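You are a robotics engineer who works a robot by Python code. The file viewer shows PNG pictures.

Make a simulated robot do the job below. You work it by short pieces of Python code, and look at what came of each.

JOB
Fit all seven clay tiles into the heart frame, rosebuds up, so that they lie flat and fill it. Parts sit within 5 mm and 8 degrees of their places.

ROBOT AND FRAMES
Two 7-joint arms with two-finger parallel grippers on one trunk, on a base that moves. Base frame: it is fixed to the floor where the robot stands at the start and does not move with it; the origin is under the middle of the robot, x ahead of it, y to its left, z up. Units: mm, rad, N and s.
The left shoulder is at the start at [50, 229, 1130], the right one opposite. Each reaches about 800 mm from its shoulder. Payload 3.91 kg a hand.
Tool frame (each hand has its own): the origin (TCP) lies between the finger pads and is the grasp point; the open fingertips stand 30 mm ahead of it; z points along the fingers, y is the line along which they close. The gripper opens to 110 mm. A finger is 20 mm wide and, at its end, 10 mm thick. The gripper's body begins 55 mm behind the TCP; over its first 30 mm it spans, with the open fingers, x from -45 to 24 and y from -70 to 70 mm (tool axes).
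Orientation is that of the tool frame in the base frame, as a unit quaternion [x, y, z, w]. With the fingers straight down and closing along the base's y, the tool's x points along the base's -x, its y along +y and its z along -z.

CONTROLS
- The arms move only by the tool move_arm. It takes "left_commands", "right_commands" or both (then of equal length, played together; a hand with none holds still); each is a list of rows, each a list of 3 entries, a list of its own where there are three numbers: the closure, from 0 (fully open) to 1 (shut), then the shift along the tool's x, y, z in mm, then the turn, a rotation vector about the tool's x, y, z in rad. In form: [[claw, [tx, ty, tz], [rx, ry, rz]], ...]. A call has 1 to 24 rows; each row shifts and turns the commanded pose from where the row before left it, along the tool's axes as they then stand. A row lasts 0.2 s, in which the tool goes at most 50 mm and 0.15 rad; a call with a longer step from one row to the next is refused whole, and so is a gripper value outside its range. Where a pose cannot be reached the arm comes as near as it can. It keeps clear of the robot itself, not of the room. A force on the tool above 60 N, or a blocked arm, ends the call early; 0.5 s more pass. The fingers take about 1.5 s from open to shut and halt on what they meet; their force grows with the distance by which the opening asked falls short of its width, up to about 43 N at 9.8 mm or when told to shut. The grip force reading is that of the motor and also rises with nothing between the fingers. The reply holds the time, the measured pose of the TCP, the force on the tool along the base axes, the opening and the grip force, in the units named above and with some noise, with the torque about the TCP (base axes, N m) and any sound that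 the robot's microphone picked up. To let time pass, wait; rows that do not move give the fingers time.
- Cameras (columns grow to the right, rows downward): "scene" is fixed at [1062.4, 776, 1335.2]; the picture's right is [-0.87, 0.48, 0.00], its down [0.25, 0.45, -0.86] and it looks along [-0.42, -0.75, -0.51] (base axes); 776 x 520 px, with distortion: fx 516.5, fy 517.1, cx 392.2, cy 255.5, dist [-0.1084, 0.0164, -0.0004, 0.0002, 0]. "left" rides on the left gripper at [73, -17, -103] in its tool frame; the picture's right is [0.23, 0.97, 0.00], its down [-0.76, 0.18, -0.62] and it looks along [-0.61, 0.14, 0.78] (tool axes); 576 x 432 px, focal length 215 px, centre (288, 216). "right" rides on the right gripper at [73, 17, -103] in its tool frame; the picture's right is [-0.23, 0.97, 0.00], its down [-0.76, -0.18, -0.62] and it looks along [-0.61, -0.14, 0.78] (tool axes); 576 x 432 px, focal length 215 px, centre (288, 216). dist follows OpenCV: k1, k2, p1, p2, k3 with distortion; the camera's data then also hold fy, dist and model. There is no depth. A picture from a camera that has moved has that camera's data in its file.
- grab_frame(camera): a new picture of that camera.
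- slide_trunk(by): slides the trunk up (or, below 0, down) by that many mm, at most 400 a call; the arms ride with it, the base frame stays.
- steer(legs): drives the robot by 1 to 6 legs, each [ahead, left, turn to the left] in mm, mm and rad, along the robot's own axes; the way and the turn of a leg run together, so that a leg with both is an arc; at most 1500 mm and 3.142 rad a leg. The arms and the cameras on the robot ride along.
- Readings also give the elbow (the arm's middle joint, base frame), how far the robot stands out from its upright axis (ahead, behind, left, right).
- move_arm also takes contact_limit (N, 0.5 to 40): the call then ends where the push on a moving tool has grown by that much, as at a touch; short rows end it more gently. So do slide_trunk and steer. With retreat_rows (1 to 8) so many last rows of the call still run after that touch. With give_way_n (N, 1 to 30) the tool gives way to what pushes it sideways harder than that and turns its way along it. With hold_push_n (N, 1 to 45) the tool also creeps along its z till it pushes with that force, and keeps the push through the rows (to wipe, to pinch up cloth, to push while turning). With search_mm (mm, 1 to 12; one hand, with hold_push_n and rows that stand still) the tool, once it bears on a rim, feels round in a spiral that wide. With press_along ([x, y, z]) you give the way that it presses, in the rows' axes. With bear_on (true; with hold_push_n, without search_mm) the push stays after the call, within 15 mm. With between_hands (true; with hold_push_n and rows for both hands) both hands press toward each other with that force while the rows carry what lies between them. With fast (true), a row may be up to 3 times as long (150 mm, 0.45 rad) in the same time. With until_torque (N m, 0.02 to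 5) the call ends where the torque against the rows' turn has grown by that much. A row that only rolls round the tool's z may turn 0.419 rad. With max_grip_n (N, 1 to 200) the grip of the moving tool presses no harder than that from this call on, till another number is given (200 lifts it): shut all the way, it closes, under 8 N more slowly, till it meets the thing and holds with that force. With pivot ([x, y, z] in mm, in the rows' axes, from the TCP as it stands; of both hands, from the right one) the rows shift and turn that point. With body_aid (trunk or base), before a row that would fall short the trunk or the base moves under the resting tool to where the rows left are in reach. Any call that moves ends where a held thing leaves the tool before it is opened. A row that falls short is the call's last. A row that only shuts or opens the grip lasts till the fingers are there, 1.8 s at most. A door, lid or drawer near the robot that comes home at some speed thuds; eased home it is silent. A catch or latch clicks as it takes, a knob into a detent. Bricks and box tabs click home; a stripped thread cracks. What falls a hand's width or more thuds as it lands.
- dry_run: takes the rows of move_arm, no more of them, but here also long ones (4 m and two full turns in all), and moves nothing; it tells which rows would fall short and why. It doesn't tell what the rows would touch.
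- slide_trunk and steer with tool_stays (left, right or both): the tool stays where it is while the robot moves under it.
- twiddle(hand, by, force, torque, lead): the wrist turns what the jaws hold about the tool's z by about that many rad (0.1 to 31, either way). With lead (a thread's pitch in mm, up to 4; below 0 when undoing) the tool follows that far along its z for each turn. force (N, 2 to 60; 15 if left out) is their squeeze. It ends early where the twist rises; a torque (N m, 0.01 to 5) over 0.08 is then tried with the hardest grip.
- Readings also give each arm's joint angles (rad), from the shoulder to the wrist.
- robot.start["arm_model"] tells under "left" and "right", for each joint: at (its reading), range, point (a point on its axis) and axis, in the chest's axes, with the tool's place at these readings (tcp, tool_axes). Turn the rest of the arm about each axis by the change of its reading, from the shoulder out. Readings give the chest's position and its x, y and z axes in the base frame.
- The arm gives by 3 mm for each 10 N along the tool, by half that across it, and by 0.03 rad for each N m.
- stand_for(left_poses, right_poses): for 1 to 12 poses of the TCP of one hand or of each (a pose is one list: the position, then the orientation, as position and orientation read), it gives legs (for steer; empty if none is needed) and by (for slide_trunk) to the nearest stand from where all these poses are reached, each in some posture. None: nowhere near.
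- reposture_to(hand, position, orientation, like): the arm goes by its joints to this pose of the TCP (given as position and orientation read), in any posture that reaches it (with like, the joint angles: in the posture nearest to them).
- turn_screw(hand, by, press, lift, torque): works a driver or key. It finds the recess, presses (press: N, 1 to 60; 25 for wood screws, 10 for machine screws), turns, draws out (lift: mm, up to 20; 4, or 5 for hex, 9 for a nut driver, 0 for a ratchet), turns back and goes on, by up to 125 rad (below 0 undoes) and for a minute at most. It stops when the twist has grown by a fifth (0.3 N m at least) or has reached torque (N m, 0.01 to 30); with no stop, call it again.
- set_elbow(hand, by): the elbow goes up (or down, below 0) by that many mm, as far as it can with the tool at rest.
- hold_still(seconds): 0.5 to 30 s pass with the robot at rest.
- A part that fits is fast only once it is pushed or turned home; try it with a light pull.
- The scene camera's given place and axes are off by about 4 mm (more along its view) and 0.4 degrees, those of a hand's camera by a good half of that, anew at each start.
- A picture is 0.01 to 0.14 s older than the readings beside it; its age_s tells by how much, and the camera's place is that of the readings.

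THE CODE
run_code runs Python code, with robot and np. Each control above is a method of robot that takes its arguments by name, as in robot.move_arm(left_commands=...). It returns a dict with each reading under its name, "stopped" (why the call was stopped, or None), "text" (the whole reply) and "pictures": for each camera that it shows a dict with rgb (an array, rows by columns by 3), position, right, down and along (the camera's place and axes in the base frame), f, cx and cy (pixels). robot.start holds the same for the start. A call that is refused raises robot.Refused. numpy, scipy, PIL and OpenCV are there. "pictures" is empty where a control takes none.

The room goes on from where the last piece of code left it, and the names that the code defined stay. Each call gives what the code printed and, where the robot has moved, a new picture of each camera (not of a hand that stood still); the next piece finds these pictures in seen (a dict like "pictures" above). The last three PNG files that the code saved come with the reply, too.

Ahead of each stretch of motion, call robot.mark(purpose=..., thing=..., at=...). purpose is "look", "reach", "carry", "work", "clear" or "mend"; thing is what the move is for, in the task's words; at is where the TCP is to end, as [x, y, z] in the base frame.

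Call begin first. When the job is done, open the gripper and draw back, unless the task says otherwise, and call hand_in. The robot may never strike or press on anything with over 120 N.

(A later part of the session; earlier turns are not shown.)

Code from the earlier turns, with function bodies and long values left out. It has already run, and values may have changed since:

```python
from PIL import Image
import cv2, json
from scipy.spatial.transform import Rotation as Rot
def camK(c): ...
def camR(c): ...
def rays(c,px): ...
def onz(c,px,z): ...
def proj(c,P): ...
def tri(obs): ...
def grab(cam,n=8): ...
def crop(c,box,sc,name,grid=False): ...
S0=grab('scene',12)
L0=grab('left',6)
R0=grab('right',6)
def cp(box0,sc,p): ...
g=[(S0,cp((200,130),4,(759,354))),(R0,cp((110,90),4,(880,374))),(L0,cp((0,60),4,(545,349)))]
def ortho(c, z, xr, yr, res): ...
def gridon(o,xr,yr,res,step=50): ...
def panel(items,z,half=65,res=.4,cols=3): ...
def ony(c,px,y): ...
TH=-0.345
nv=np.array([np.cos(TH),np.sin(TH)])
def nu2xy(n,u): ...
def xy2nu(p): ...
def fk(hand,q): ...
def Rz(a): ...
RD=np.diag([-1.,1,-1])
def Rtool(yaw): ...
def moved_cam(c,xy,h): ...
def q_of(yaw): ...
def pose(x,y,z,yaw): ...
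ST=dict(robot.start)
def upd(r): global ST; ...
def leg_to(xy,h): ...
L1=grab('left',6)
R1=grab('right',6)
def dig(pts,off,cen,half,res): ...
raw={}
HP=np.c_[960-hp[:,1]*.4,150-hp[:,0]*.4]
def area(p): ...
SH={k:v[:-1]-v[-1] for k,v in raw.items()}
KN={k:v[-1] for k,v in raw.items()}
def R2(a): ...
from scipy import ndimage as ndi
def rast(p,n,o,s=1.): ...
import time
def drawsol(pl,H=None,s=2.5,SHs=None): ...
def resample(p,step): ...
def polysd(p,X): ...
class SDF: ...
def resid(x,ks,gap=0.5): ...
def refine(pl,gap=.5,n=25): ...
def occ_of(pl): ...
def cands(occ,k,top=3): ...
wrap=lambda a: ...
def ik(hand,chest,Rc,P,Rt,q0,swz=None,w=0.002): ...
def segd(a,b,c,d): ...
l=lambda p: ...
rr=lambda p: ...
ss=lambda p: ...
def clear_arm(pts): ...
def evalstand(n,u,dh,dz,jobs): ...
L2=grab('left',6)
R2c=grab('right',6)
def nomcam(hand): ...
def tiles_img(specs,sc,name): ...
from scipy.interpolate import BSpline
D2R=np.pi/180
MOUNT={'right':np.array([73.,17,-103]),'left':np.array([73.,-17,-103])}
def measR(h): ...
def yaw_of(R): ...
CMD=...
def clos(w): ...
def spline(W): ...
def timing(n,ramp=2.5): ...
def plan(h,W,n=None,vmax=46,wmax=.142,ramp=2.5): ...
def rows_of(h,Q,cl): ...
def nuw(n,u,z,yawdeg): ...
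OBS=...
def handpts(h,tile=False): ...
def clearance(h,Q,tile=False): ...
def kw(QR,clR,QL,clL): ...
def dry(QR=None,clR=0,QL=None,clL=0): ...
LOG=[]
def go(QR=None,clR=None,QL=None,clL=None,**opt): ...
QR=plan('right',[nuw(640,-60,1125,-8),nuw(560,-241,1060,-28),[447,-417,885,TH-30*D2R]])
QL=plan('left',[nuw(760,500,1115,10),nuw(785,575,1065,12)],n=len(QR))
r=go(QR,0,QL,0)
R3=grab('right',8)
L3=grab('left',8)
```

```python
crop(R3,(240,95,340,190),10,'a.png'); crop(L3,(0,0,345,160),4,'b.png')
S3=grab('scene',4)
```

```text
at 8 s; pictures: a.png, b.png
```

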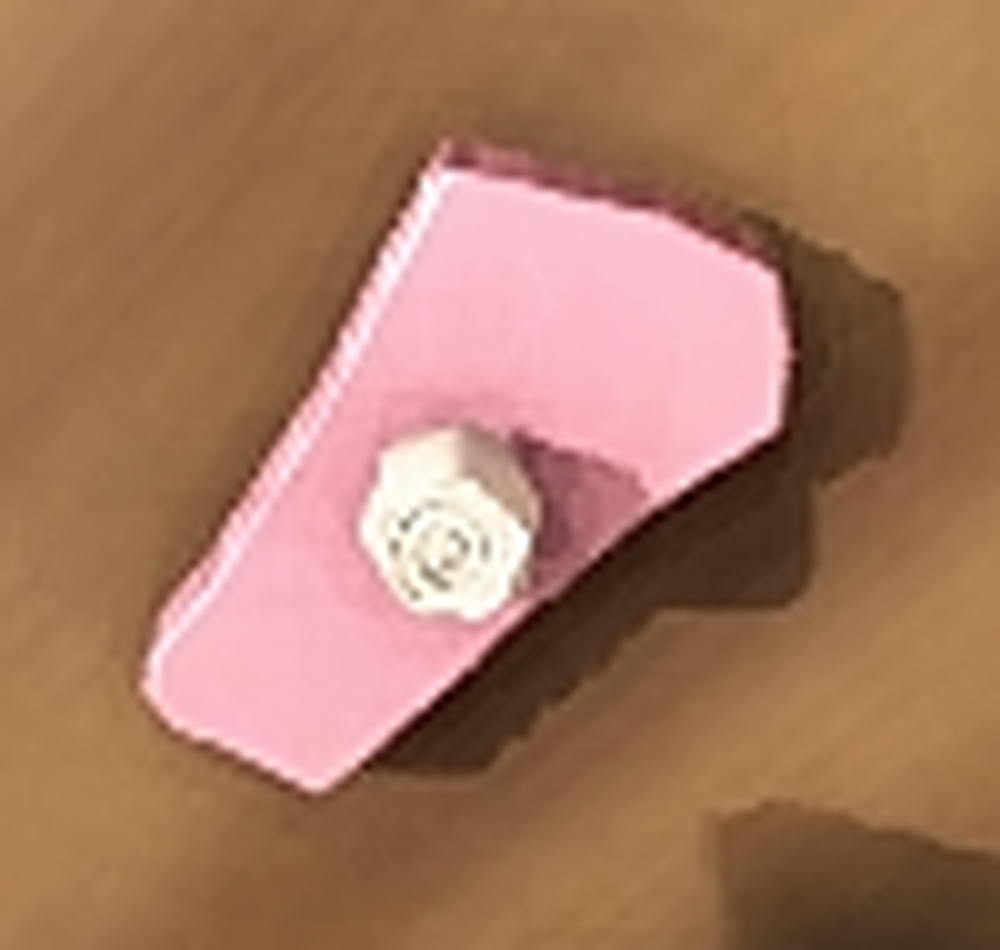

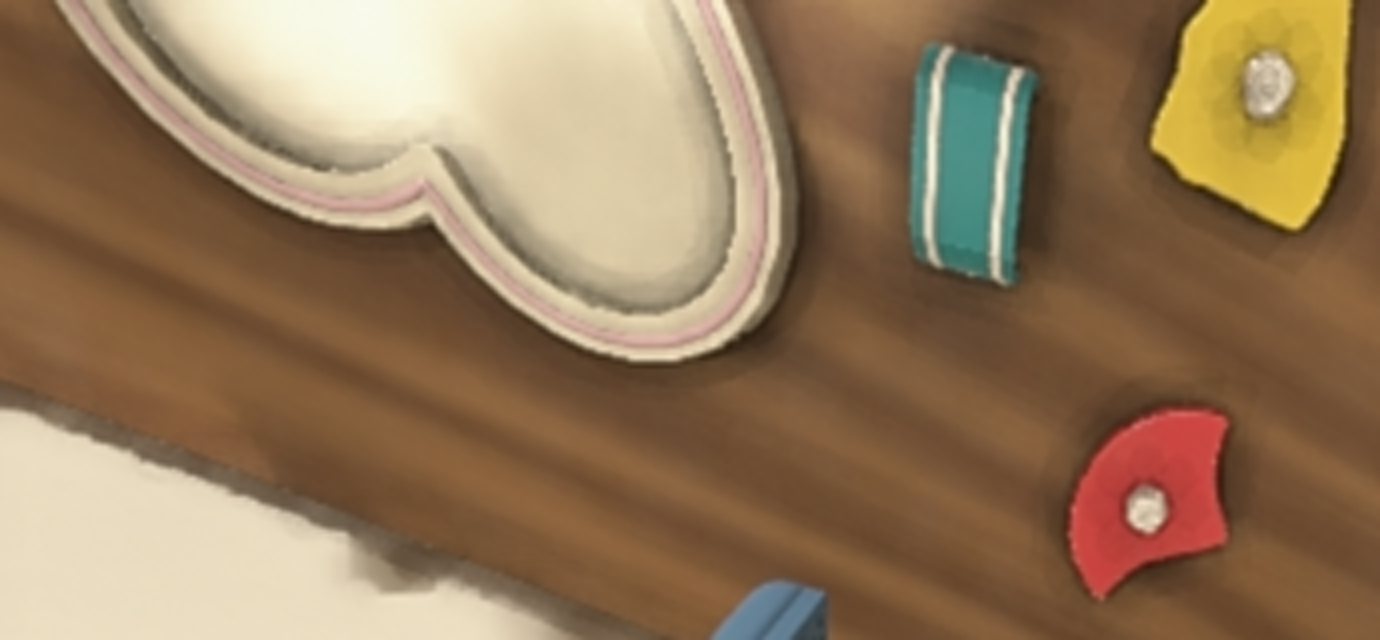

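```python
import scipy.sparse as sp
PR={};PAR={}
def addp(n,v,s,mean=None):
    v=np.array(v,float).ravel(); PAR[n]=v; PR[n]=((v.copy() if mean is None else np.array(mean,float).ravel()),np.broadcast_to(np.array(s,float),v.shape).copy())
KB=3
def edgepts(C,B,i,t):
    a=C[i];b=C[(i+1)%len(C)];e=b-a;L=np.linalg.norm(e);nr=np.array([e[1],-e[0]])/L
    k=np.arange(1,KB+1); off=np.sin(np.pi*np.outer(t,k))@B[i]; do=(np.cos(np.pi*np.outer(t,k))*np.pi*k)@B[i]
    T=e[None]+do[:,None]*nr; T/=np.linalg.norm(T,axis=1,keepdims=True)
    return a+t[:,None]*e+off[:,None]*nr, np.c_[T[:,1],-T[:,0]]
def curve(C,B,I,t):
    a=C[I];b=C[(I+1)%len(C)];e=b-a;L=np.linalg.norm(e,axis=1,keepdims=True);nr=np.c_[e[:,1],-e[:,0]]/L
    k=np.arange(1,KB+1); off=(np.sin(np.pi*np.outer(t,k))*B[I]).sum(1); do=(np.cos(np.pi*np.outer(t,k))*np.pi*k*B[I]).sum(1)
    T=e+do[:,None]*nr; T/=np.linalg.norm(T,axis=1,keepdims=True)
    return a+t[:,None]*e+off[:,None]*nr, np.c_[T[:,1],-T[:,0]]
def sarea(p): return np.sum(p[:,0]*np.roll(p[:,1],-1)-p[:,1]*np.roll(p[:,0],-1))/2
def fitshape(p,ci):
    n=len(p)
    if sarea(p)<0: p=p[::-1]; ci=sorted(n-1-i for i in ci)
    C=p[ci]; B=[]
    for j,i in enumerate(ci):
        i2=ci[(j+1)%len(ci)]; idx=np.arange(i,i2+1 if i2>i else i2+n+1)%n; q=p[idx]; e=q[-1]-q[0]; L=np.linalg.norm(e)
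        t=(q-q[0])@e/L**2; o=(q-q[0])@np.array([e[1],-e[0]])/L; tt=np.linspace(0,1,30)
        B.append(np.linalg.lstsq(np.sin(np.pi*np.outer(tt,np.arange(1,KB+1))),np.interp(tt,t,o),rcond=None)[0])
    return C,np.array(B)
CI={'green':[0,3,6,8,13],'orange':[0,3,6,9],'pink':[0,4,7,10,12],'blue':[0,2,5,7,9],'purple':[0,3,5,7,9],'yellow':[0,2,3,5,8,9,10,12],'red':[0,2,5,7,10]}
for k in SH:
    p=SH[k].copy()
    if k=='pink': p[7]=(p[7]+p[6])/2+[-1,-1]; p=np.delete(p,6,0); ci=[0,4,6,9,11]
    else: ci=CI[k]
    C,B=fitshape(p,ci); addp('C'+k,C,3); addp('B'+k,B,np.tile([2,1,.4],len(C))); addp('T'+k+'0',[*KN[k],0],[10,10,.002])
# heart: frame with origin at mid, x along the axis (tip -> cleft); half outline
tipw,clw=HP[13],HP[0]; hth=np.arctan2(*(clw-tipw)[::-1]); hc=(tipw+clw)/2
hl=(HP[:14]-hc)@R2(hth); C,B=fitshape(hl,[0,3,6,9,13])
print(C.round(1),B.round(1),np.degrees(hth))
addp('Cheart',C,3); addp('Bheart',B[:4],np.tile([2,1,.4],4)); addp('Theart0',[*hc,hth],[10,10,.1])
addp('zs',[778,789,797,783],[10,10,10,10]); addp('hw',[14,9.],[2,2])
for h in ('left','right'): addp('M'+h,np.zeros(6),[1.6]*3+[.003]*3)
addp('Mscene',np.zeros(6),[4,4,7]+[.007]*3)
def shape(k,P=None):
    P=P or PAR; C=P['C'+k].reshape(-1,2); B=P['B'+k].reshape(-1,KB)
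    if k=='heart':
        C=C.copy(); C[0,1]=0; C[4,1]=0; C=np.vstack([C,C[3:0:-1]*[1,-1]]); B=np.vstack([B,B[::-1]*[1,-1,1]])
    return C,B
def samples(k,step,margin=0):
    C,B=shape(k); I=[];T=[]
    for i in range(len(C)):
        L=np.linalg.norm(C[(i+1)%len(C)]-C[i]); m=min(margin/L,.4); n=max(2,int(L*(1-2*m)/step))
        t=np.linspace(m,1-m,n,endpoint=margin>0); I+=[i]*n; T+=list(t)
    return np.array(I),np.array(T)
def outline(k,step=1.): return curve(*shape(k),*samples(k,step))[0]
VW={}
def addview(n,c,hand,objs,w=110):
    VW[n]=dict(c=c,hand=hand,objs=objs,R=camR(c),w=w)
    addp('V'+n,np.zeros(6),[.5]*3+[.0012]*3 if hand!='scene' else [.01]*3+[1e-5]*3)
def rv(v): return cv2.Rodrigues(np.array(v,float))[0]
def vcam(n,P=None):
    P=P or PAR; v=VW[n]; m=P['M'+v['hand']]+P['V'+n]; R=rv(m[3:])@v['R']; c=dict(v['c'])
    c['position']=v['c']['position']+v['R'].T@m[:3]; c['right'],c['down'],c['along']=R; return c
def fproj(c,X):
    if 'dist' in c: return proj(c,X)
    Y=(X-c['position'])@np.array([c['right'],c['down'],c['along']]).T
    return Y[:,:2]/Y[:,2:]*c['f']+[c['cx'],c['cy']]
allt={k:'0' for k in list(SH)+['heart']}
for n,c,h in (('S0',S0,'scene'),('L0',L0,'left'),('R0',R0,'right'),('L1',L1,'left'),('R1',R1,'right'),('L2',L2,'left'),('R2',R2c,'right'),('L3',L3,'left'),('R3',R3,'right')): addview(n,c,h,dict(allt))
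tiles_img([(R2c,40,55,90,90),(R2c,245,60,90,90),(R1,160,130,90,90),(R3,280,185,90,90)],7,'a.png')
tiles_img([(L2,410,5,90,90),(L2,370,40,90,90),(L1,455,50,110,90),(L1,440,90,70,90)],7,'b.png')
```

```text
[[ 67.3   0. ]
 [ 93.6  48.3]
 [ 59.7  95.4]
 [  1.2  74.8]
 [-67.3  -0. ]] [[ 4.4 -0.4  0. ]
 [ 9.6 -0.1  0.1]
 [ 8.3  0.9  0.2]
 [-0.2 -0.   0.3]
 [ 0.  -0.   0. ]] -20.536109319374397
at 8 s; pictures: a.png, b.png
```

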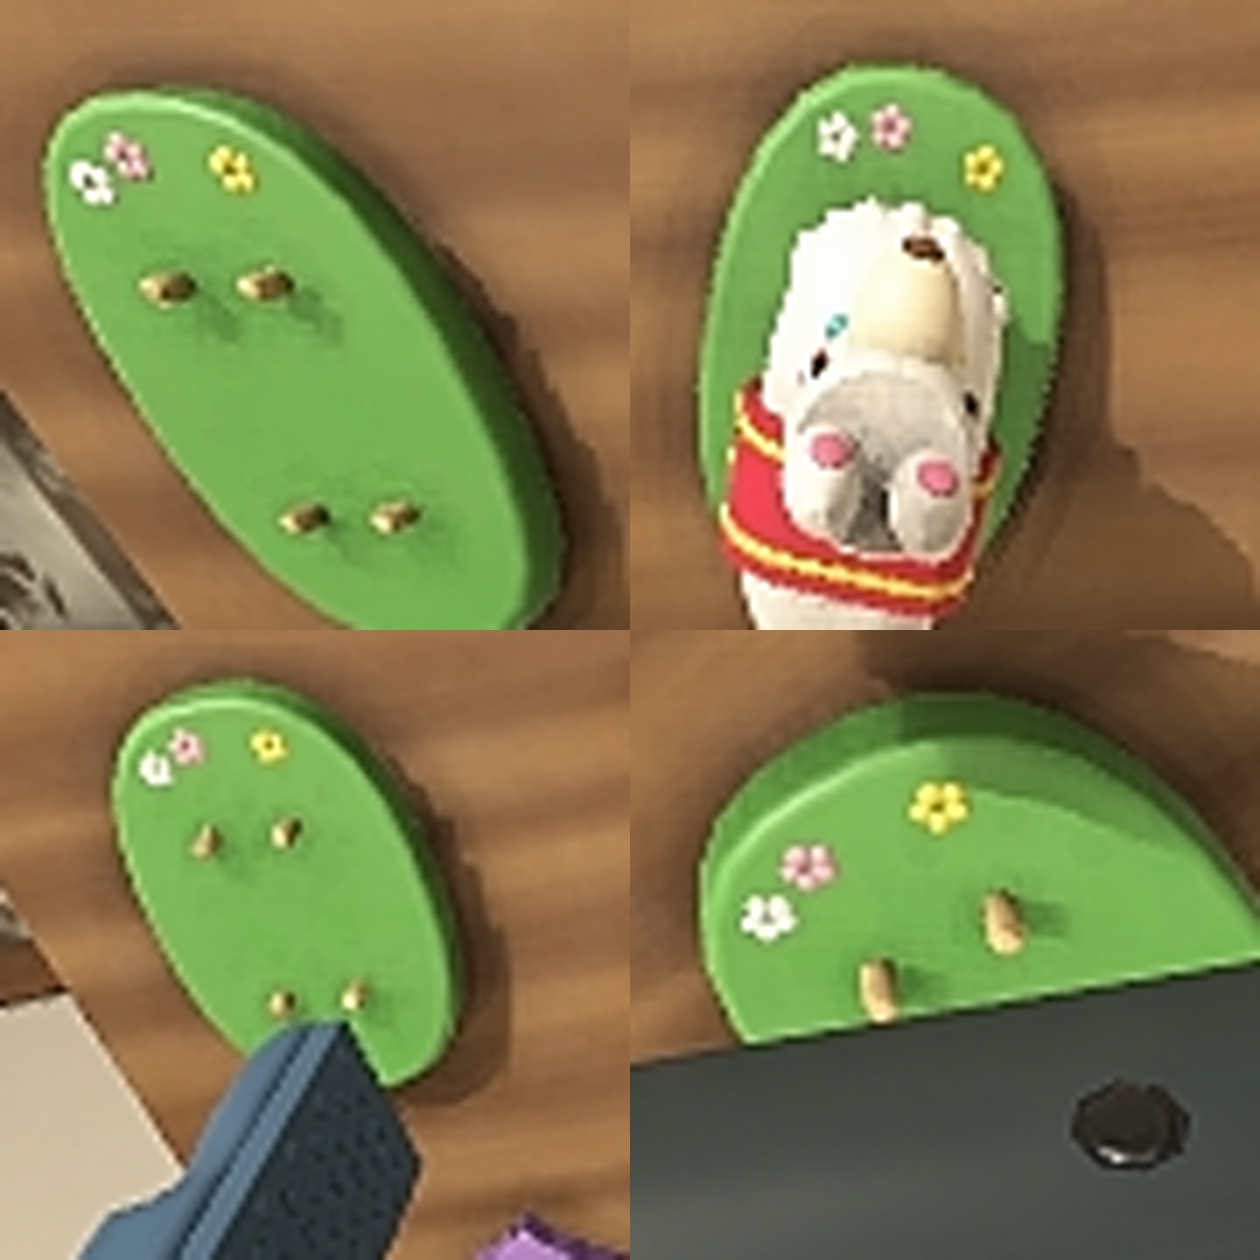

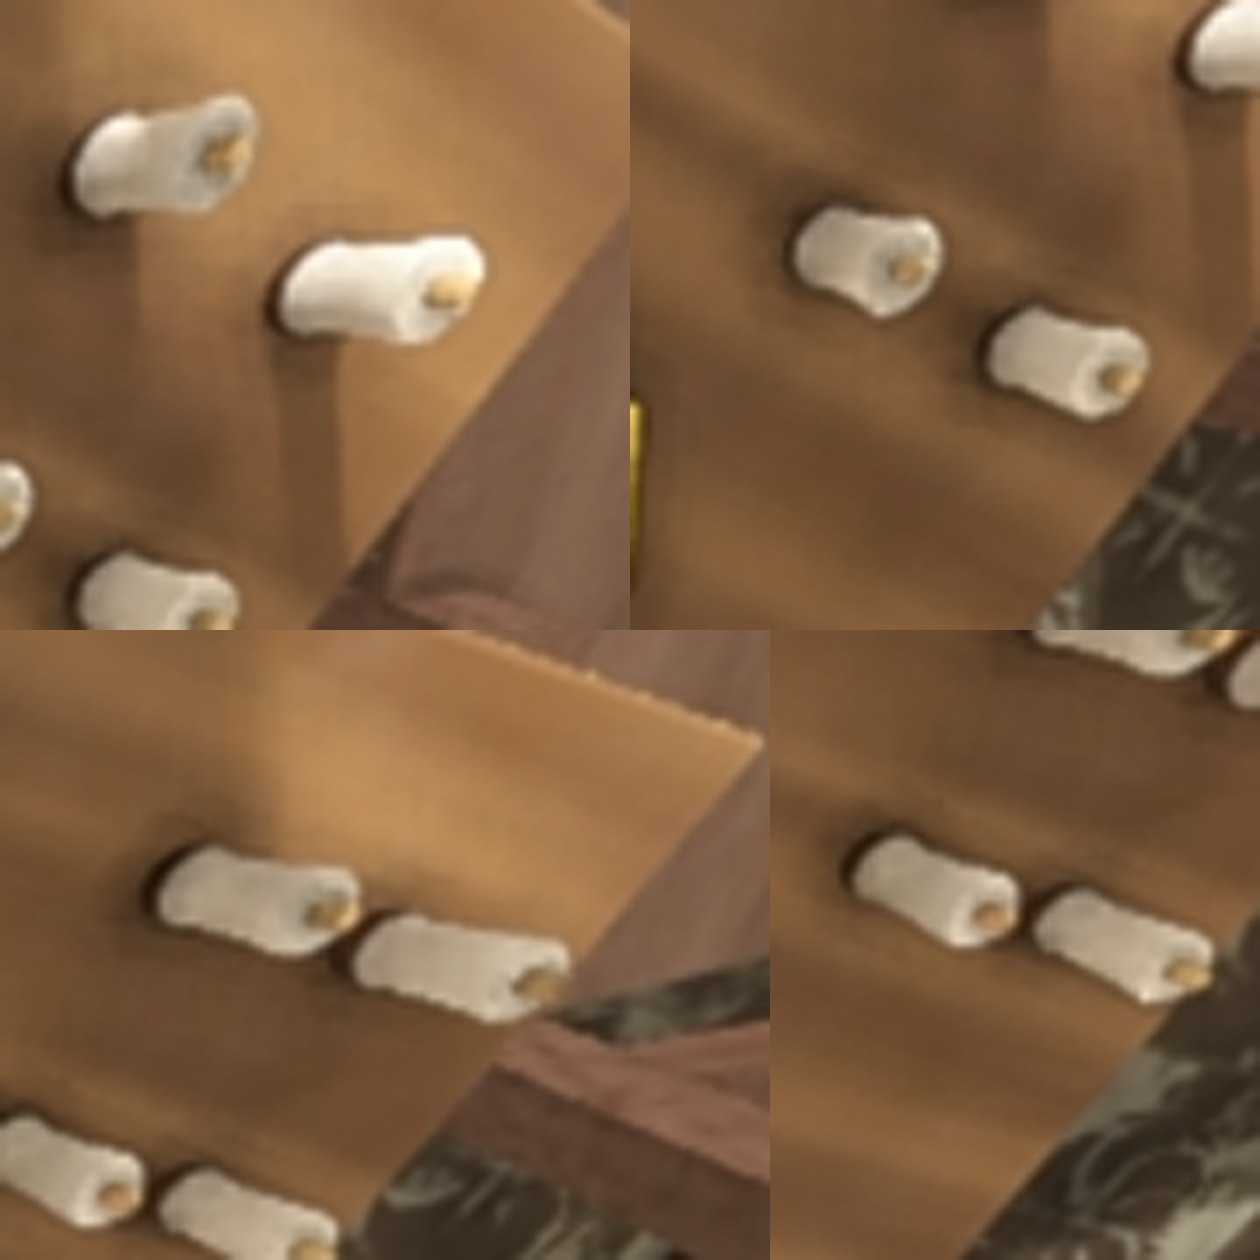

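```python
def c7(o,off,p): return cp(o,7,np.array(p)-off)
PT={'b2w':[('R2',c7((40,55),(0,0),(92,183))),('R1',c7((160,130),(0,630),(156,769))),('R3',c7((280,185),(630,630),(767,917))),('R0',cp((110,90),4,(280,416))),('S0',cp((270,130),9,(686,330)))],
'b2p':[('R2',c7((40,55),(0,0),(126,156))),('R1',c7((160,130),(0,630),(185,747))),('R3',c7((280,185),(630,630),(807,866))),('R0',cp((110,90),4,(302,413)))],
'b2y':[('R2',c7((40,55),(0,0),(232,170))),('R1',c7((160,130),(0,630),(268,746))),('R3',c7((280,185),(630,630),(938,806))),('S0',cp((270,130),9,(692,372)))],
'b1w':[('R2',c7((245,60),(630,0),(838,136))),('L1',cp((0,80),6,(1066,119))),('R1',cp((240,100),6,(782,148))),('R0',cp((110,90),4,(888,521))),('S0',cp((270,130),9,(665,885)))],
'b1p':[('R2',c7((245,60),(630,0),(891,127))),('L1',cp((0,80),6,(1111,127))),('R1',cp((240,100),6,(824,136))),('R0',cp((110,90),4,(908,522))),('S0',cp((270,130),9,(674,910)))],
'b1y':[('R2',c7((245,60),(630,0),(983,168))),('L1',cp((0,80),6,(1187,184))),('R1',cp((240,100),6,(895,156))),('R0',cp((110,90),4,(936,537))),('S0',cp((270,130),9,(634,958)))],
'pA':[('L2',c7((410,5),(0,0),(226,153))),('L1',c7((455,50),(0,630),(333,912))),('S0',cp((200,250),4,(1119,504)))],
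'pB':[('L2',c7((410,5),(0,0),(448,290))),('L1',c7((455,50),(0,630),(540,987))),('S0',cp((200,250),4,(1174,635)))],
'pC':[('L2',c7((370,40),(630,0),(906,269))),('L1',c7((440,90),(770,630),(992,916))),('S0',cp((200,250),4,(933,526))),('R0',cp((426,150),6,(764,441)))],
'pD':[('L2',c7((370,40),(630,0),(1121,378))),('L1',c7((440,90),(770,630),(1186,973))),('S0',cp((200,250),4,(976,660)))],
'nose':[('L1',cp((0,80),6,(850,300))),('R1',cp((240,100),6,(1110,338))),('S0',cp((270,130),9,(645,288))),('R2',c7((245,60),(630,0),(922,246)))],
'gk':[('S0',g[0][1]),('R0',g[1][1]),('L0',g[2][1])]}
GP=[]
def vn(n): return ['M'+VW[n]['hand'],'V'+n]
def addpoint(name,obs,sig=.4):
    addp('P'+name,tri([(VW[n]['c'],px) for n,px in obs])[0],100)
    for n,px in obs: GP.append((('pt',name,n),vn(n)+['P'+name],(lambda P,n=n,px=px,name=name:(fproj(vcam(n,P),P['P'+name][None])[0]-px)/sig)))
for k,o in PT.items(): addpoint(k,o,.4 if k not in('nose','gk') else .8)
def solve(G,iters=3,free=None,verbose=False):
    names=[n for n in PAR if (free is None or n in free)]; off={};o=0
    for n in names: off[n]=o;o+=len(PAR[n])
    for it in range(iters):
        H=np.zeros((o,o));b=np.zeros(o);tot=0
        for n in names:
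            m,s=PR[n]; i=np.arange(len(s))+off[n]; H[i,i]+=1/s**2; b[i]-=(PAR[n]-m)/s**2
        for tag,ns,f in G:
            ns=[n for n in ns if n in off]
            if not ns: continue
            r=f(PAR); w=1/(1+(r/2.)**2); J=[];idx=[]
            for n in ns:
                v=PAR[n]
                for j in range(len(v)):
                    v[j]+=1e-4; J.append((f(PAR)-r)/1e-4); v[j]-=1e-4; idx.append(off[n]+j)
            J=np.array(J).T; H[np.ix_(idx,idx)]+=J.T@(J*w[:,None]); b[idx]-=J.T@(w*r); tot+=np.sum(4*np.log1p((r/2)**2))
        d=np.linalg.solve(H,b)
        for n in names: PAR[n]+=d[off[n]:off[n]+len(PAR[n])]
        if verbose: print('cost',round(tot,1))
    Cv=np.sqrt(np.diag(np.linalg.inv(H))); return {n:Cv[off[n]:off[n]+len(PAR[n])] for n in names}
# fingertip corners tie the mounts to the tools
def toolcam(h,P):
    pos,Rm=TC[h]; m=P['M'+h]; c=dict(f=215.2,cx=288.,cy=216.); c['position']=pos+Rm.T@m[:3]; c['right'],c['down'],c['along']=rv(m[3:])@Rm; return c
TC={h:(MOUNT[h],nomcam('right')[1]*(1 if h=='right' else np.array([[-1,1,-1],[1,-1,1],[1,-1,1]]))) for h in ('left','right')}
sg=solve(GP,5,verbose=True)
np.set_printoptions(suppress=True,linewidth=200,precision=4)
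for n in PAR:
    if n[0] in 'MVP': print(n,PAR[n],sg[n])
```

```text
cost 365.7
cost 14.1
cost 8.3
cost 8.2
cost 8.2
Mleft [ 0.835   0.8684  0.9734  0.0009 -0.0002 -0.0001] [1.2731 1.2383 1.2396 0.0025 0.0023 0.0021]
Mright [-0.6364 -0.4156 -1.2001 -0.0002 -0.0005 -0.001 ] [1.1875 1.2269 1.1208 0.0022 0.0018 0.0017]
Mscene [ 1.7907  2.9857  1.3978  0.007  -0.0023  0.0021] [2.6771 2.8604 4.3124 0.0025 0.0026 0.0045]
VS0 [ 0.  0.  0.  0. -0.  0.] [0.01 0.01 0.01 0.   0.   0.  ]
VL0 [-0.0073  0.0387  0.0072  0.0001  0.      0.0001] [0.4927 0.4914 0.4962 0.0012 0.0012 0.0012]
VR0 [ 0.0624  0.0637 -0.1202  0.0002 -0.0002 -0.0001] [0.4653 0.4662 0.4737 0.0011 0.001  0.0011]
VL1 [-0.106   0.0634  0.226   0.0003  0.0004  0.0003] [0.4654 0.4588 0.4659 0.0011 0.001  0.0011]
VR1 [-0.0887 -0.2837 -0.1951 -0.0008  0.0003  0.0001] [0.4374 0.4255 0.4531 0.001  0.0009 0.001 ]
VL2 [ 0.1949 -0.0173 -0.1381 -0.0003 -0.0004 -0.0004] [0.4679 0.4729 0.4746 0.0011 0.0011 0.0011]
VR2 [-0.2098  0.0331  0.2041  0.0003  0.0001 -0.0001] [0.4518 0.4514 0.4662 0.0011 0.0011 0.001 ]
VL3 [0. 0. 0. 0. 0. 0.] [0.5    0.5    0.5    0.0012 0.0012 0.0012]
VR3 [ 0.174   0.1464 -0.0059  0.0002 -0.0003 -0.    ] [0.469  0.4619 0.499  0.0012 0.0012 0.0012]
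Pb2w [ 502.7671 -496.699   793.1379] [1.2534 1.7125 2.0633]
Pb2p [ 503.1214 -483.2741  793.6458] [1.2488 1.6636 2.0929]
Pb2y [ 515.9426 -463.0306  793.31  ] [1.2442 1.5617 1.9968]
Pb1w [ 664.5683 -154.1139  795.5447] [1.2637 1.1261 1.7153]
Pb1p [ 668.26   -141.6554  795.5321] [1.2628 1.1195 1.7096]
Pb1y [ 686.0103 -124.8892  795.3344] [1.276  1.1218 1.7077]
PpA [705.962  386.6934 831.2675] [1.497  1.7653 1.9875]
PpB [726.7404 442.6114 831.2106] [1.5821 1.956  2.0372]
PpC [766.8745 363.7934 830.7715] [1.5159 1.6891 1.8834]
PpD [787.3853 420.3725 831.466 ] [1.6113 1.8851 1.9862]
Pnose [ 670.9685 -133.6237  958.5791] [1.2044 1.1549 1.6996]
Pgk [ 553.0828 -147.4381  795.7677] [1.7719 1.6463 2.28  ]
at 8 s; pictures: none, as the robot has not moved
```

```python
def objview(n,k,P):
    e=VW[n]['objs'][k]; T=P['T'+k+e]; z=P['zs']
    if e[0]=='h':
        return toolcam(VW[n]['hand'],P), RD@rv([T[3],T[4],0])@Rz(T[5]), T[:3]
    zz=z[2] if k=='heart' else (z[1] if e[0]=='0' else z[3]+z[1]-z[0])
    return vcam(n,P),Rz(T[2]),np.array([T[0],T[1],zz])
def boxpts(xs,ys,zs): return np.array([(x,y,z) for x in xs for y in ys for z in zs],float)
def hull(m,px,val=1): cv2.fillConvexPoly(m,cv2.convexHull(np.round(np.clip(px,-3000,3000)).astype(np.int32)),val)
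def gripmask(n):
    v=VW[n]; m=np.zeros(v['c']['rgb'].shape[:2],np.uint8)
    if v['hand']=='scene': return m
    c=toolcam(v['hand'],PAR); w=v['w']/2
    for s in (1,-1):
        hull(m,fproj(c,boxpts((-11,11),(s*w,s*(w+11)),(-20,30.5)))); hull(m,fproj(c,boxpts((-12,12),(s*w,s*(w+22)),(-55,-2)))); hull(m,fproj(c,boxpts((-14,16),(s*w,s*(w+24)),(-55,-45))))
    hull(m,fproj(c,boxpts((-45,25),(-72,72),(-85,-54)))); m[300:]=1
    return m
def circ(r,z,c=(0,0),n=20): a=np.linspace(0,2*np.pi,n,endpoint=False); return np.c_[c[0]+r*np.cos(a),c[1]+r*np.sin(a),np.full(n,z)]
def front(c,X): return ((X-c['position'])@np.array(c['along'])).min()>20
def occmask(n,k):
    v=VW[n]; m=gripmask(n); cw=vcam(n); th=PAR['zs'][1]-PAR['zs'][0]
    for j,e in v['objs'].items():
        if j=='heart': continue
        c,R,t=objview(n,j,PAR); X=np.vstack([circ(9,0),circ(9,18)])@R.T+t
        if not front(c,X): continue
        if e[0]=='h' or v['objs'][k][0]!='h': hull(m,fproj(c,X))
        if j!=k and (e[0]=='h' or (k=='heart' and e[0]=='f' and False)):
            o=outline(j,3.)
            for dz in np.linspace(0,-th,5): cv2.fillPoly(m,[np.round(fproj(c,np.c_[o,np.full(len(o),dz)]@R.T+t)).astype(np.int32)],1)
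    if v['objs'][k][0]!='h':
        for a,b,r in list(OBS.values())+[(np.array([493,-318,780.]),np.array([493,-318,805.]),9)]:
            X=np.vstack([circ(r+2,q[2]+d,q) for q in (a,b) for d in (-r*.7,r*.7)])
            if front(cw,X): hull(m,fproj(cw,X))
    for poly in v.get('block',[]): hull(m,np.array(poly))
    return cv2.dilate(m,np.ones((5,5),np.uint8))
def prof(img,px,nr,s):
    Q=px[:,None]+nr[:,None]*s[None,:,None]; tg=np.c_[-nr[:,1],nr[:,0]]
    return np.mean([cv2.remap(img,(Q[...,0]+d*tg[:,:1]).astype(np.float32),(Q[...,1]+d*tg[:,1:]).astype(np.float32),cv2.INTER_CUBIC) for d in (-1,0,1)],0)
EG={};EV={}
def detect(n,k,rng_=2.):
    v=VW[n]; img=np.asarray(v['c']['rgb'],np.float32); H,W=img.shape[:2]; e=v['objs'][k]
    c,R,t=objview(n,k,PAR)
    for key in [q for q in EG if q[:2]==(n,k)]: del EG[key],EV[key]
    if not front(c,circ(50,0)@R.T+t): return
    p0=fproj(c,circ(10,0)@R.T+t); mmpx=20/np.sqrt(np.ptp(p0[:,0])*np.ptp(p0[:,1]))
    if mmpx>4 or not(-150<p0[0,0]<W+150 and -150<p0[0,1]<H+150): return
    m=occmask(n,k); camo=R.T@(c['position']-t)
    kinds=['top','bot'] if k!='heart' else ['in','out','line','outbot','floor']
    if e[0]=='f': kinds=['top']
    infr=[j for j,q in v['objs'].items() if q[0]=='f']
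    for kind in kinds:
        I,T=samples(k,max(2.*mmpx,1.5),max(2.5,1.5*mmpx) if k!='heart' else 1.)
        def geo(P,I,T,kind=kind):
            p,nr=curve(*shape(k,P),I,T); z=P['zs']
            o={'out':P['hw'][0],'outbot':P['hw'][0],'line':P['hw'][1]}.get(kind,0)
            dz={'bot':z[0]-z[1],'outbot':z[0]-z[2],'floor':z[3]-z[2]}.get(kind,0)
            if kind=='line': dz=P['hl'][0]
            return np.c_[p+nr*o,np.full(len(p),dz)],nr
        X,nr=geo(PAR,I,T); px=fproj(c,X@R.T+t)
        tg=fproj(c,(X+np.c_[-nr[:,1],nr[:,0],0*T]*.1)@R.T+t)-px; tg/=np.linalg.norm(tg,axis=1,keepdims=True); N_=np.c_[tg[:,1],-tg[:,0]]
        N_*=np.sign(((fproj(c,(X+np.c_[nr,0*T]*.1)@R.T+t)-px)*N_).sum(1))[:,None]
        z=PAR['zs']; hh=(z[1]-z[0]) if k!='heart' else (z[2]-z[3] if kind in('in','floor') else z[2]-z[0])
        Xt=X.copy();Xt[:,2]=0;Xb=X.copy();Xb[:,2]=-hh
        wall=((fproj(c,Xb@R.T+t)-fproj(c,Xt@R.T+t))*N_).sum(1)   # >0: foot shows outward
        ok=(px[:,0]>4)&(px[:,0]<W-5)&(px[:,1]>4)&(px[:,1]<H-5)
        ok&=m[np.clip(px[:,1].round().astype(int),0,H-1),np.clip(px[:,0].round().astype(int),0,W-1)]==0
        sig=np.full(len(T),.3)
        if kind in('top','out'): ok&=(wall<.3)|(wall>3.); sig[wall>.3]=.6
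        if kind in('bot','outbot'): ok&=wall>3.; sig[:]=.6
        if kind=='in': sig[:]=.4; ok&=(wall<-2.5)|(wall>1); sig[wall>1]=.6
        if kind=='floor': ok&=(wall<-5)&(len(infr)==0); sig[:]=1.
        if kind=='line': ok&=mmpx<2.
        if k=='heart':
            C,_=shape(k); ok&=(np.linalg.norm(X[:,:2]-C[4],axis=1)>6)&(np.linalg.norm(X[:,:2]-C[0],axis=1)>4)
            if kind in('out','outbot','line'): ok&=~((X[:,0]>50)&(abs(X[:,1])<8))&~((X[:,0]>50)&(X[:,1]*curve(*shape(k),I,T)[0][:,1]<0))
            if kind in('outbot',): ok&=~((X[:,0]>50)&(abs(X[:,1])<35))
        if 'skip' in v and (k,kind) in v['skip']: continue
        if ok.sum()<3: continue
        I,T,px,N_,sig,wall=I[ok],T[ok],px[ok],N_[ok],sig[ok],wall[ok]
        s=np.arange(-rng_-1.5,rng_+1.51,.125); pf=prof(img,px,N_,s)
        if kind=='line':
            f=pf[...,0]+.5*pf[...,2]-1.5*pf[...,1]; f=ndi.gaussian_filter1d(f,6,axis=1); gq=f-f.min(1,keepdims=True); thr=4
        else:
            d=ndi.gaussian_filter1d(pf,4,axis=1,order=1)*8; gq=np.linalg.norm(d,axis=2); thr=7
            if kind=='top':
                cin=prof(img,px,N_,np.array([-3.]))[:,0]; cout=prof(img,px,N_,np.array([2. if e[0]!='f' else 1.]))[:,0]; u=cout-cin; u/=np.linalg.norm(u,axis=1,keepdims=True)+1e-6
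                gq=np.maximum((d*u[:,None]).sum(2),0)
            if kind=='in': gq=np.maximum(d.sum(2),0)/1.73 if not infr else gq; thr=4
            if kind=='out': gq=np.maximum(-d.sum(2),0)/1.73
            if kind=='floor': gq=np.maximum(-d.sum(2),0)/1.73; thr=3
        sc=gq*np.exp(-.5*(s/(rng_*1.2))**2); j=sc.argmax(1)
        for _ in range(8):
            j=np.clip(j,1,len(s)-2); ar=np.arange(len(j)); j=j+(gq[ar,j+1]>gq[ar,j])*1-(gq[ar,j-1]>gq[ar,j])*1
        j=np.clip(j,1,len(s)-2); good=(abs(s[j])<=rng_)&(gq[ar,j]>thr)
        if good.sum()<3: continue
        I,T,N_,sig=I[good],T[good],N_[good],sig[good]*1.5; q=px[good]+N_*s[j[good]][:,None]
        def f(P,I=I,T=T,N_=N_,q=q,sig=sig,geo=geo):
            c,R,t=objview(n,k,P); return ((fproj(c,geo(P,I,T)[0]@R.T+t)-q)*N_).sum(1)/sig
        ns=(vn(n) if e[0]!='h' else vn(n)[:1])+['C'+k,'B'+k,'T'+k+e,'zs']+(['hw','hl'] if k=='heart' else [])
        EG[(n,k,kind)]=((n,k,kind),ns,f); EV[(n,k,kind)]=(q,sig)
addp('hl',[0.],[1.])
def show(n,box,sc,name=None,ks=None,pts=True):
    v=VW[n]; x0,y0,x1,y1=box; im=cv2.resize(np.clip(v['c']['rgb'],0,255).astype(np.uint8)[y0:y1,x0:x1],None,fx=sc,fy=sc,interpolation=cv2.INTER_CUBIC)
    f=lambda p:np.round(np.clip(((p-[x0,y0]+.5)*sc-.5),-2e4,2e4)*16).astype(np.int32)
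    for k in (ks or v['objs']):
        c,R,t=objview(n,k,PAR); p,nr=curve(*shape(k),*samples(k,1.5))
        for o in ([0] if k!='heart' else [0,PAR['hw'][0]]):
            X=np.c_[p+nr*o,np.zeros(len(p))]@R.T+t
            if front(c,X): cv2.polylines(im,[f(fproj(c,X))],True,(0,255,255),1,cv2.LINE_AA,4)
    if pts:
      for key,(q,s) in EV.items():
        if key[0]==n:
            for p in f(q): cv2.circle(im,tuple(int(a) for a in p),20,(255,0,0) if key[2] in('top','in','out') else (0,0,255),-1,cv2.LINE_AA,4)
    if name: Image.fromarray(im).save(name)
    return im
def fitall(rs,views=None,free=None,iters=2):
    for r_ in rs:
        for n in (views or VW):
            for k in VW[n]['objs']: detect(n,k,r_)
        sg=solve(GP+list(EG.values()),iters,free)
    return sg
PAR['zs'][:]=[774,786,793,779]
t=time.time(); sg=fitall([3,2.5,2,1.5]); print(time.time()-t)
for n in PAR:
    if n[0] in 'MTzh': print(n,PAR[n],sg[n])
show('L3',(0,0,345,160),4,'a.png'); show('R3',(240,95,340,190),8,'b.png'); show('S0',(230,240,430,445),5,'c.png')
```

```text
21.667101860046387
Tgreen0 [ 555.1954 -144.3624   -0.    ] [1.7186 1.6169 0.002 ]
Torange0 [594.4651   1.2187  -0.    ] [1.741  1.7137 0.002 ]
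Tpink0 [ 442.487 -419.477    0.   ] [1.6991 1.846  0.002 ]
Tblue0 [ 800.095  -381.9996   -0.    ] [1.8806 2.2943 0.002 ]
Tpurple0 [ 726.2506 -537.489    -0.    ] [1.8471 2.0438 0.002 ]
Tyellow0 [829.8266 295.452    0.0001] [1.6214 1.5929 0.002 ]
Tred0 [966.9241 268.5101   0.0001] [1.8439 1.8018 0.002 ]
Theart0 [808.7082  54.7537  -0.3502] [1.6607 1.0187 0.0014]
zs [777.926  787.7271 796.8488 783.    ] [ 1.2562  1.2398  1.2379 10.    ]
hw [14.7723  8.3875] [0.0839 0.08  ]
Mleft [ 0.7846  1.8296  1.9961 -0.0004 -0.0019 -0.0004] [0.9523 1.0756 1.0429 0.0017 0.0011 0.0013]
Mright [-0.0766 -0.0882 -1.9149  0.     -0.0005 -0.0005] [0.8867 1.0016 0.9915 0.0014 0.0011 0.0012]
Mscene [ 1.7366  7.3387 -1.2049  0.0042 -0.0026  0.0031] [1.6656 1.4167 1.8353 0.0009 0.0013 0.0013]
hl [0.8225] [0.1194]
at 8 s; pictures: a.png, b.png, c.png
```

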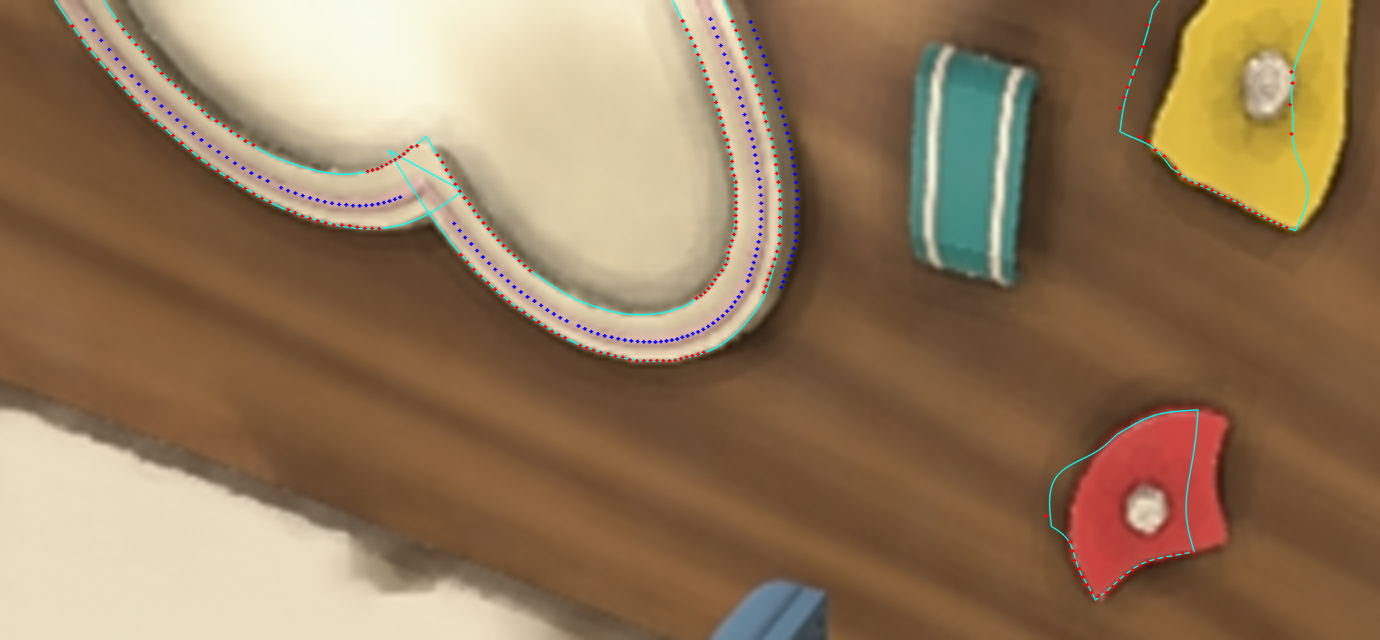

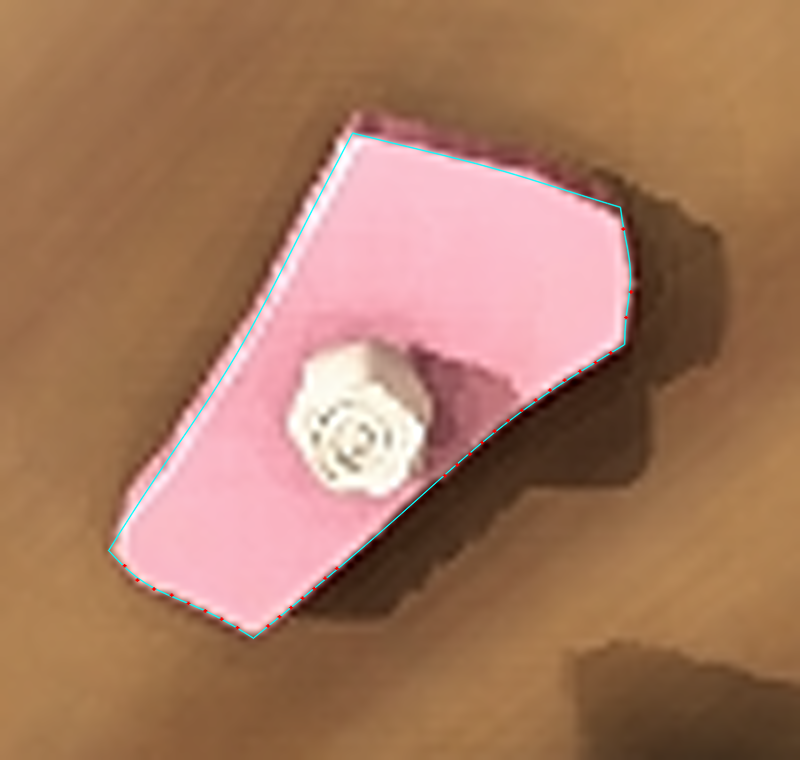

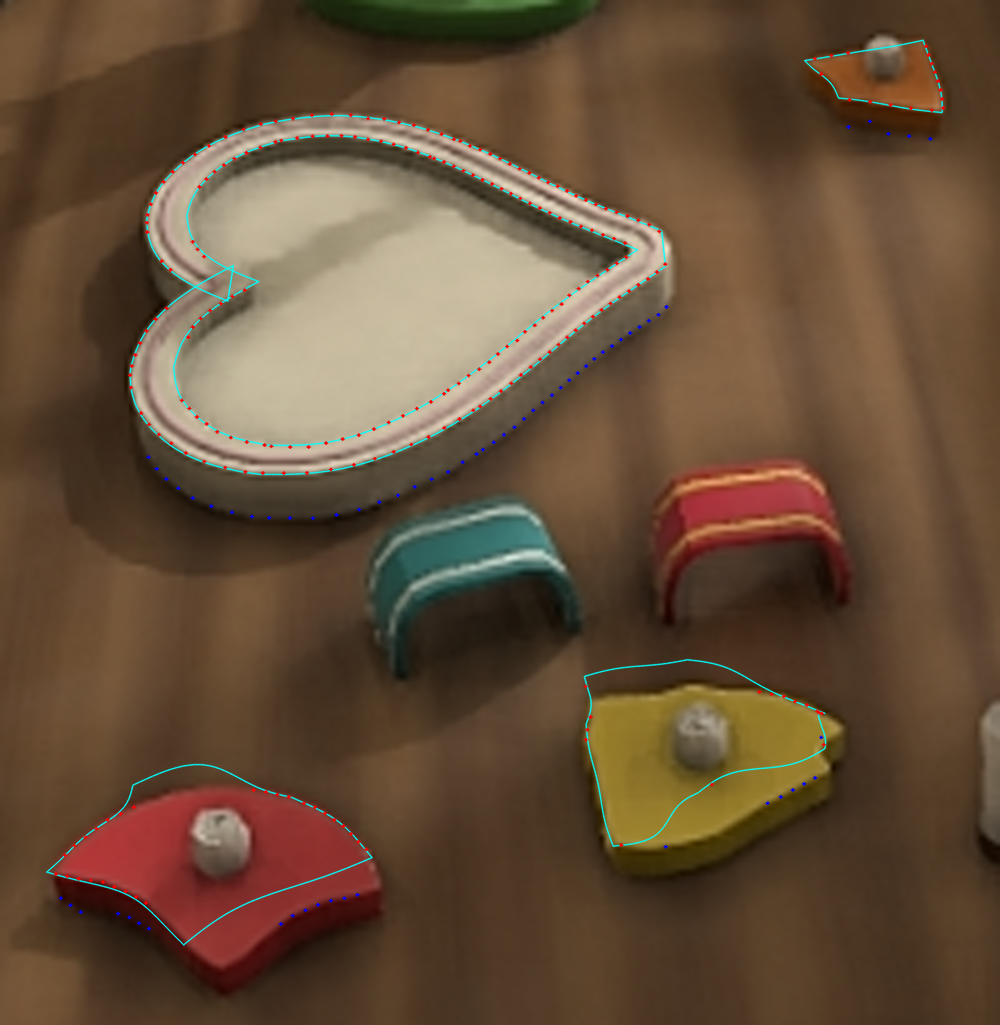

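```python
src={'green':('R1',790),'orange':('L1',790),'pink':('R1',790),'blue':('R1',790),'purple':('R1',790),'yellow':('S0',792),'red':('S0',792)}
for k,(n,z) in src.items():
    w=onz(vcam(n),proj(VW[n]['c'],np.c_[raw[k],np.full(len(raw[k]),z)]),PAR['zs'][1])[:,:2]
    p=w[:-1]-w[-1]
    if k=='pink': p[7]=(p[7]+p[6])/2+[-1,-1]; p=np.delete(p,6,0); ci=[0,4,6,9,11]
    else: ci=CI[k]
    C,B=fitshape(p,ci); addp('C'+k,C,2); addp('B'+k,B,np.tile([2,.8,.3],len(C))); addp('T'+k+'0',[*w[-1],0],[10,10,.002])
# heart with one more piece along the side
C,B=shape('heart'); I=np.repeat(np.arange(4),40); T=np.tile(np.linspace(0,1,40,endpoint=False),4); p=np.vstack([curve(C,B,I,T)[0],C[4]])
C,B=fitshape(p,[0,40,80,115,143,160]); addp('Cheart',C,2); addp('Bheart',B[:5],np.tile([2,.8,.3],5))
def shape(k,P=None):
    P=P or PAR; C=P['C'+k].reshape(-1,2); B=P['B'+k].reshape(-1,KB)
    if k=='heart':
        C=C.copy(); C[0,1]=0; C[5,1]=0; C=np.vstack([C,C[4:0:-1]*[1,-1]]); B=np.vstack([B,B[::-1]*[1,-1,1]])
    return C,B
import inspect
EG.clear();EV.clear()
sg=fitall([2.5,2,1.5,1.5])
for n in PAR:
    if n[0] in 'MTzh': print(n,PAR[n],sg[n])
def around(n,k,half,sc,pts=True):
    c,R,t=objview(n,k,PAR); p=fproj(c,t[None])[0].round().astype(int); H,W=VW[n]['c']['rgb'].shape[:2]
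    x0=int(np.clip(p[0]-half,0,W-2*half)); y0=int(np.clip(p[1]-half,0,H-2*half))
    return show(n,(x0,y0,x0+2*half,y0+2*half),sc,pts=pts)
def grid(ims,cols,name):
    while len(ims)%cols: ims.append(np.zeros_like(ims[0]))
    Image.fromarray(np.vstack([np.hstack(ims[i:i+cols]) for i in range(0,len(ims),cols)])).save(name)
grid([around(n,k,36,6) for n,k in (('L3','red'),('L3','yellow'),('L2','yellow'),('S0','red'),('S0','yellow'),('R1','green'),('L1','orange'),('R3','blue'),('R2','purple'))],3,'a.png')
```

```text
Tgreen0 [ 555.2954 -144.2924   -0.    ] [1.35   1.2562 0.002 ]
Torange0 [594.59     1.2634  -0.    ] [1.345  1.3125 0.002 ]
Tpink0 [ 442.5382 -419.6154   -0.    ] [1.3068 1.4286 0.002 ]
Tblue0 [ 800.2893 -382.119    -0.0001] [1.5528 1.8582 0.002 ]
Tpurple0 [ 726.4709 -537.6254    0.    ] [1.5879 1.7111 0.002 ]
Tyellow0 [832.1225 304.6545   0.    ] [1.36   1.3378 0.002 ]
Tred0 [965.2872 277.7011   0.    ] [1.5563 1.4637 0.002 ]
Theart0 [809.0026  54.6538  -0.3498] [1.3078 0.9463 0.0014]
zs [777.8114 787.8076 796.911  783.5422] [1.2352 1.2216 1.2208 1.3985]
hw [14.8407  8.4371] [0.0694 0.0684]
Mleft [ 0.7809  1.5053  1.8672  0.0004 -0.002   0.0001] [0.9299 1.0607 1.0346 0.0016 0.0011 0.0013]
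Mright [-0.0134  0.0901 -1.9702  0.     -0.0005 -0.0003] [0.8713 0.9911 0.9833 0.0013 0.0011 0.0012]
Mscene [ 2.3945  7.996  -1.9171  0.0036 -0.0019  0.0023] [1.6446 1.3617 1.7953 0.0008 0.0013 0.0012]
hl [0.8737] [0.1173]
at 8 s; pictures: a.png
```

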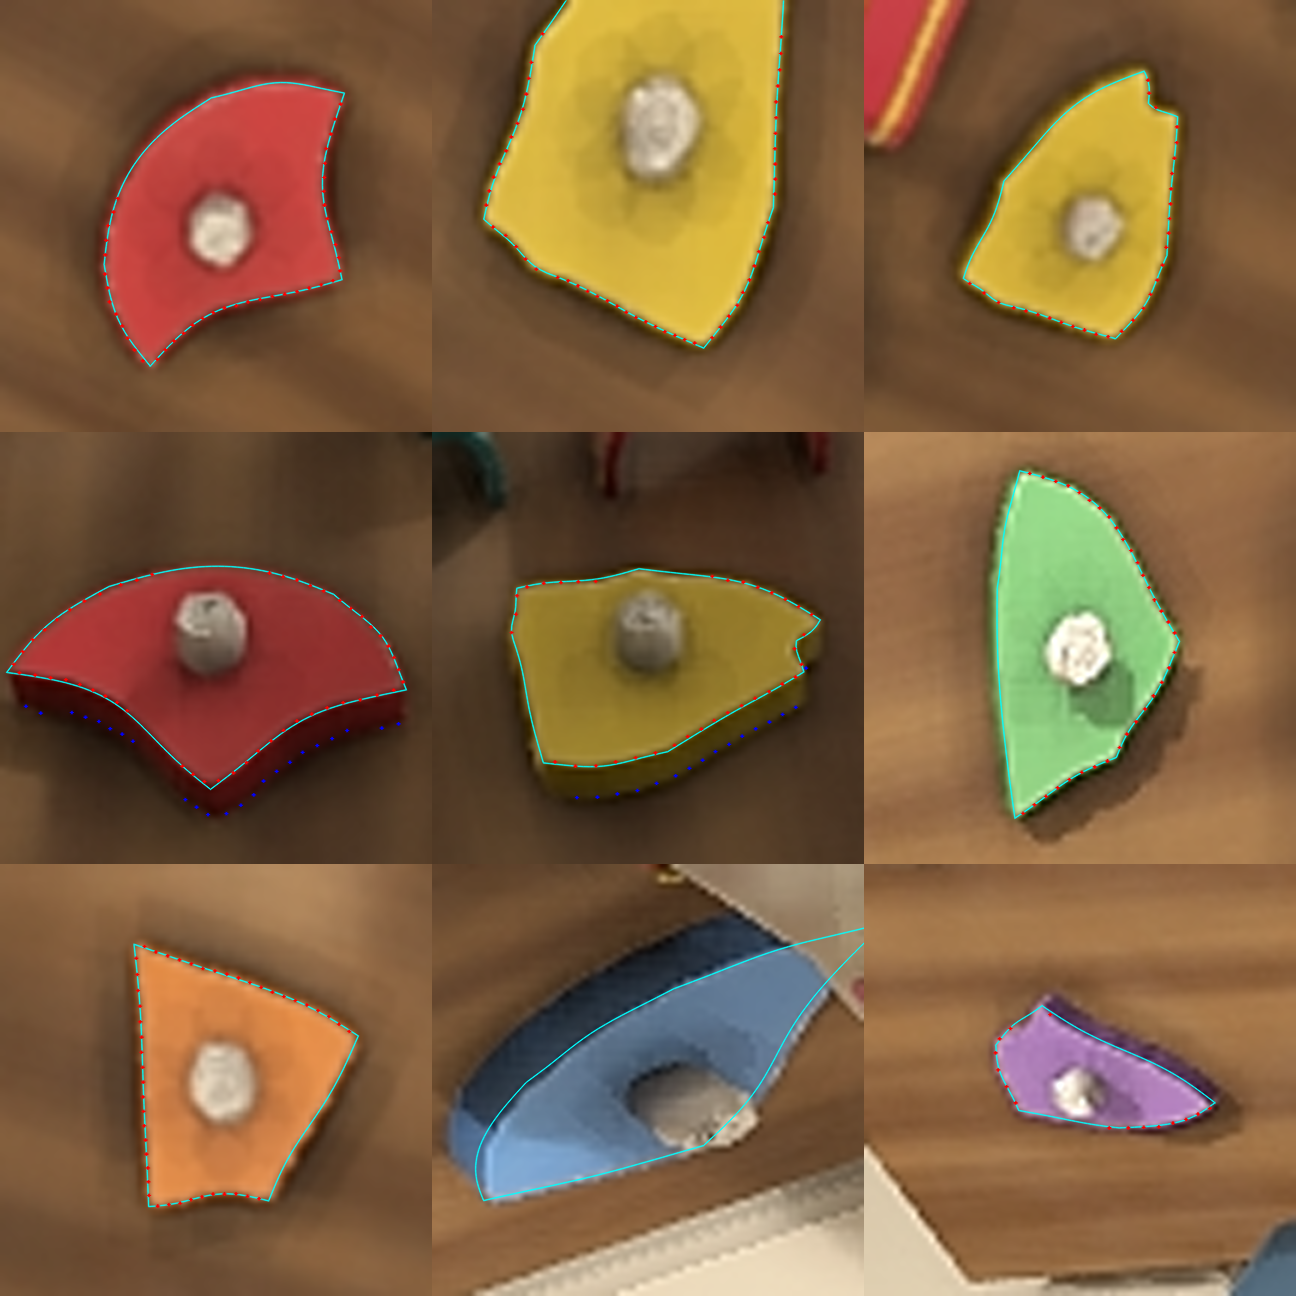

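```python
def knobview(n,k,half,sc,kc=(0,0),r=8,h=15):
    c,R,t=objview(n,k,PAR); p=fproj(c,(R@[*kc,h/2]+t)[None])[0].round().astype(int); H,W=VW[n]['c']['rgb'].shape[:2]
    x0=int(np.clip(p[0]-half,0,W-2*half)); y0=int(np.clip(p[1]-half,0,H-2*half))
    im=cv2.resize(np.clip(VW[n]['c']['rgb'],0,255).astype(np.uint8)[y0:y0+2*half,x0:x0+2*half],None,fx=sc,fy=sc,interpolation=cv2.INTER_CUBIC)
    f=lambda p:np.round(((p-[x0,y0]+.5)*sc-.5)*16).astype(np.int32)
    for z,col in ((0,(0,0,255)),(h,(0,255,0))): cv2.polylines(im,[f(fproj(c,circ(r,z,kc,40)@R.T+t))],True,col,1,cv2.LINE_AA,4)
    return im
grid([knobview(n,k,18,12) for n,k in (('R3','pink'),('R2','pink'),('R1','pink'),('R0','pink'),('S0','pink'),('S0','red'),('L3','red'),('R2','red'),('R3','blue'))],3,'a.png')
```

```text
at 8 s; pictures: a.png
```

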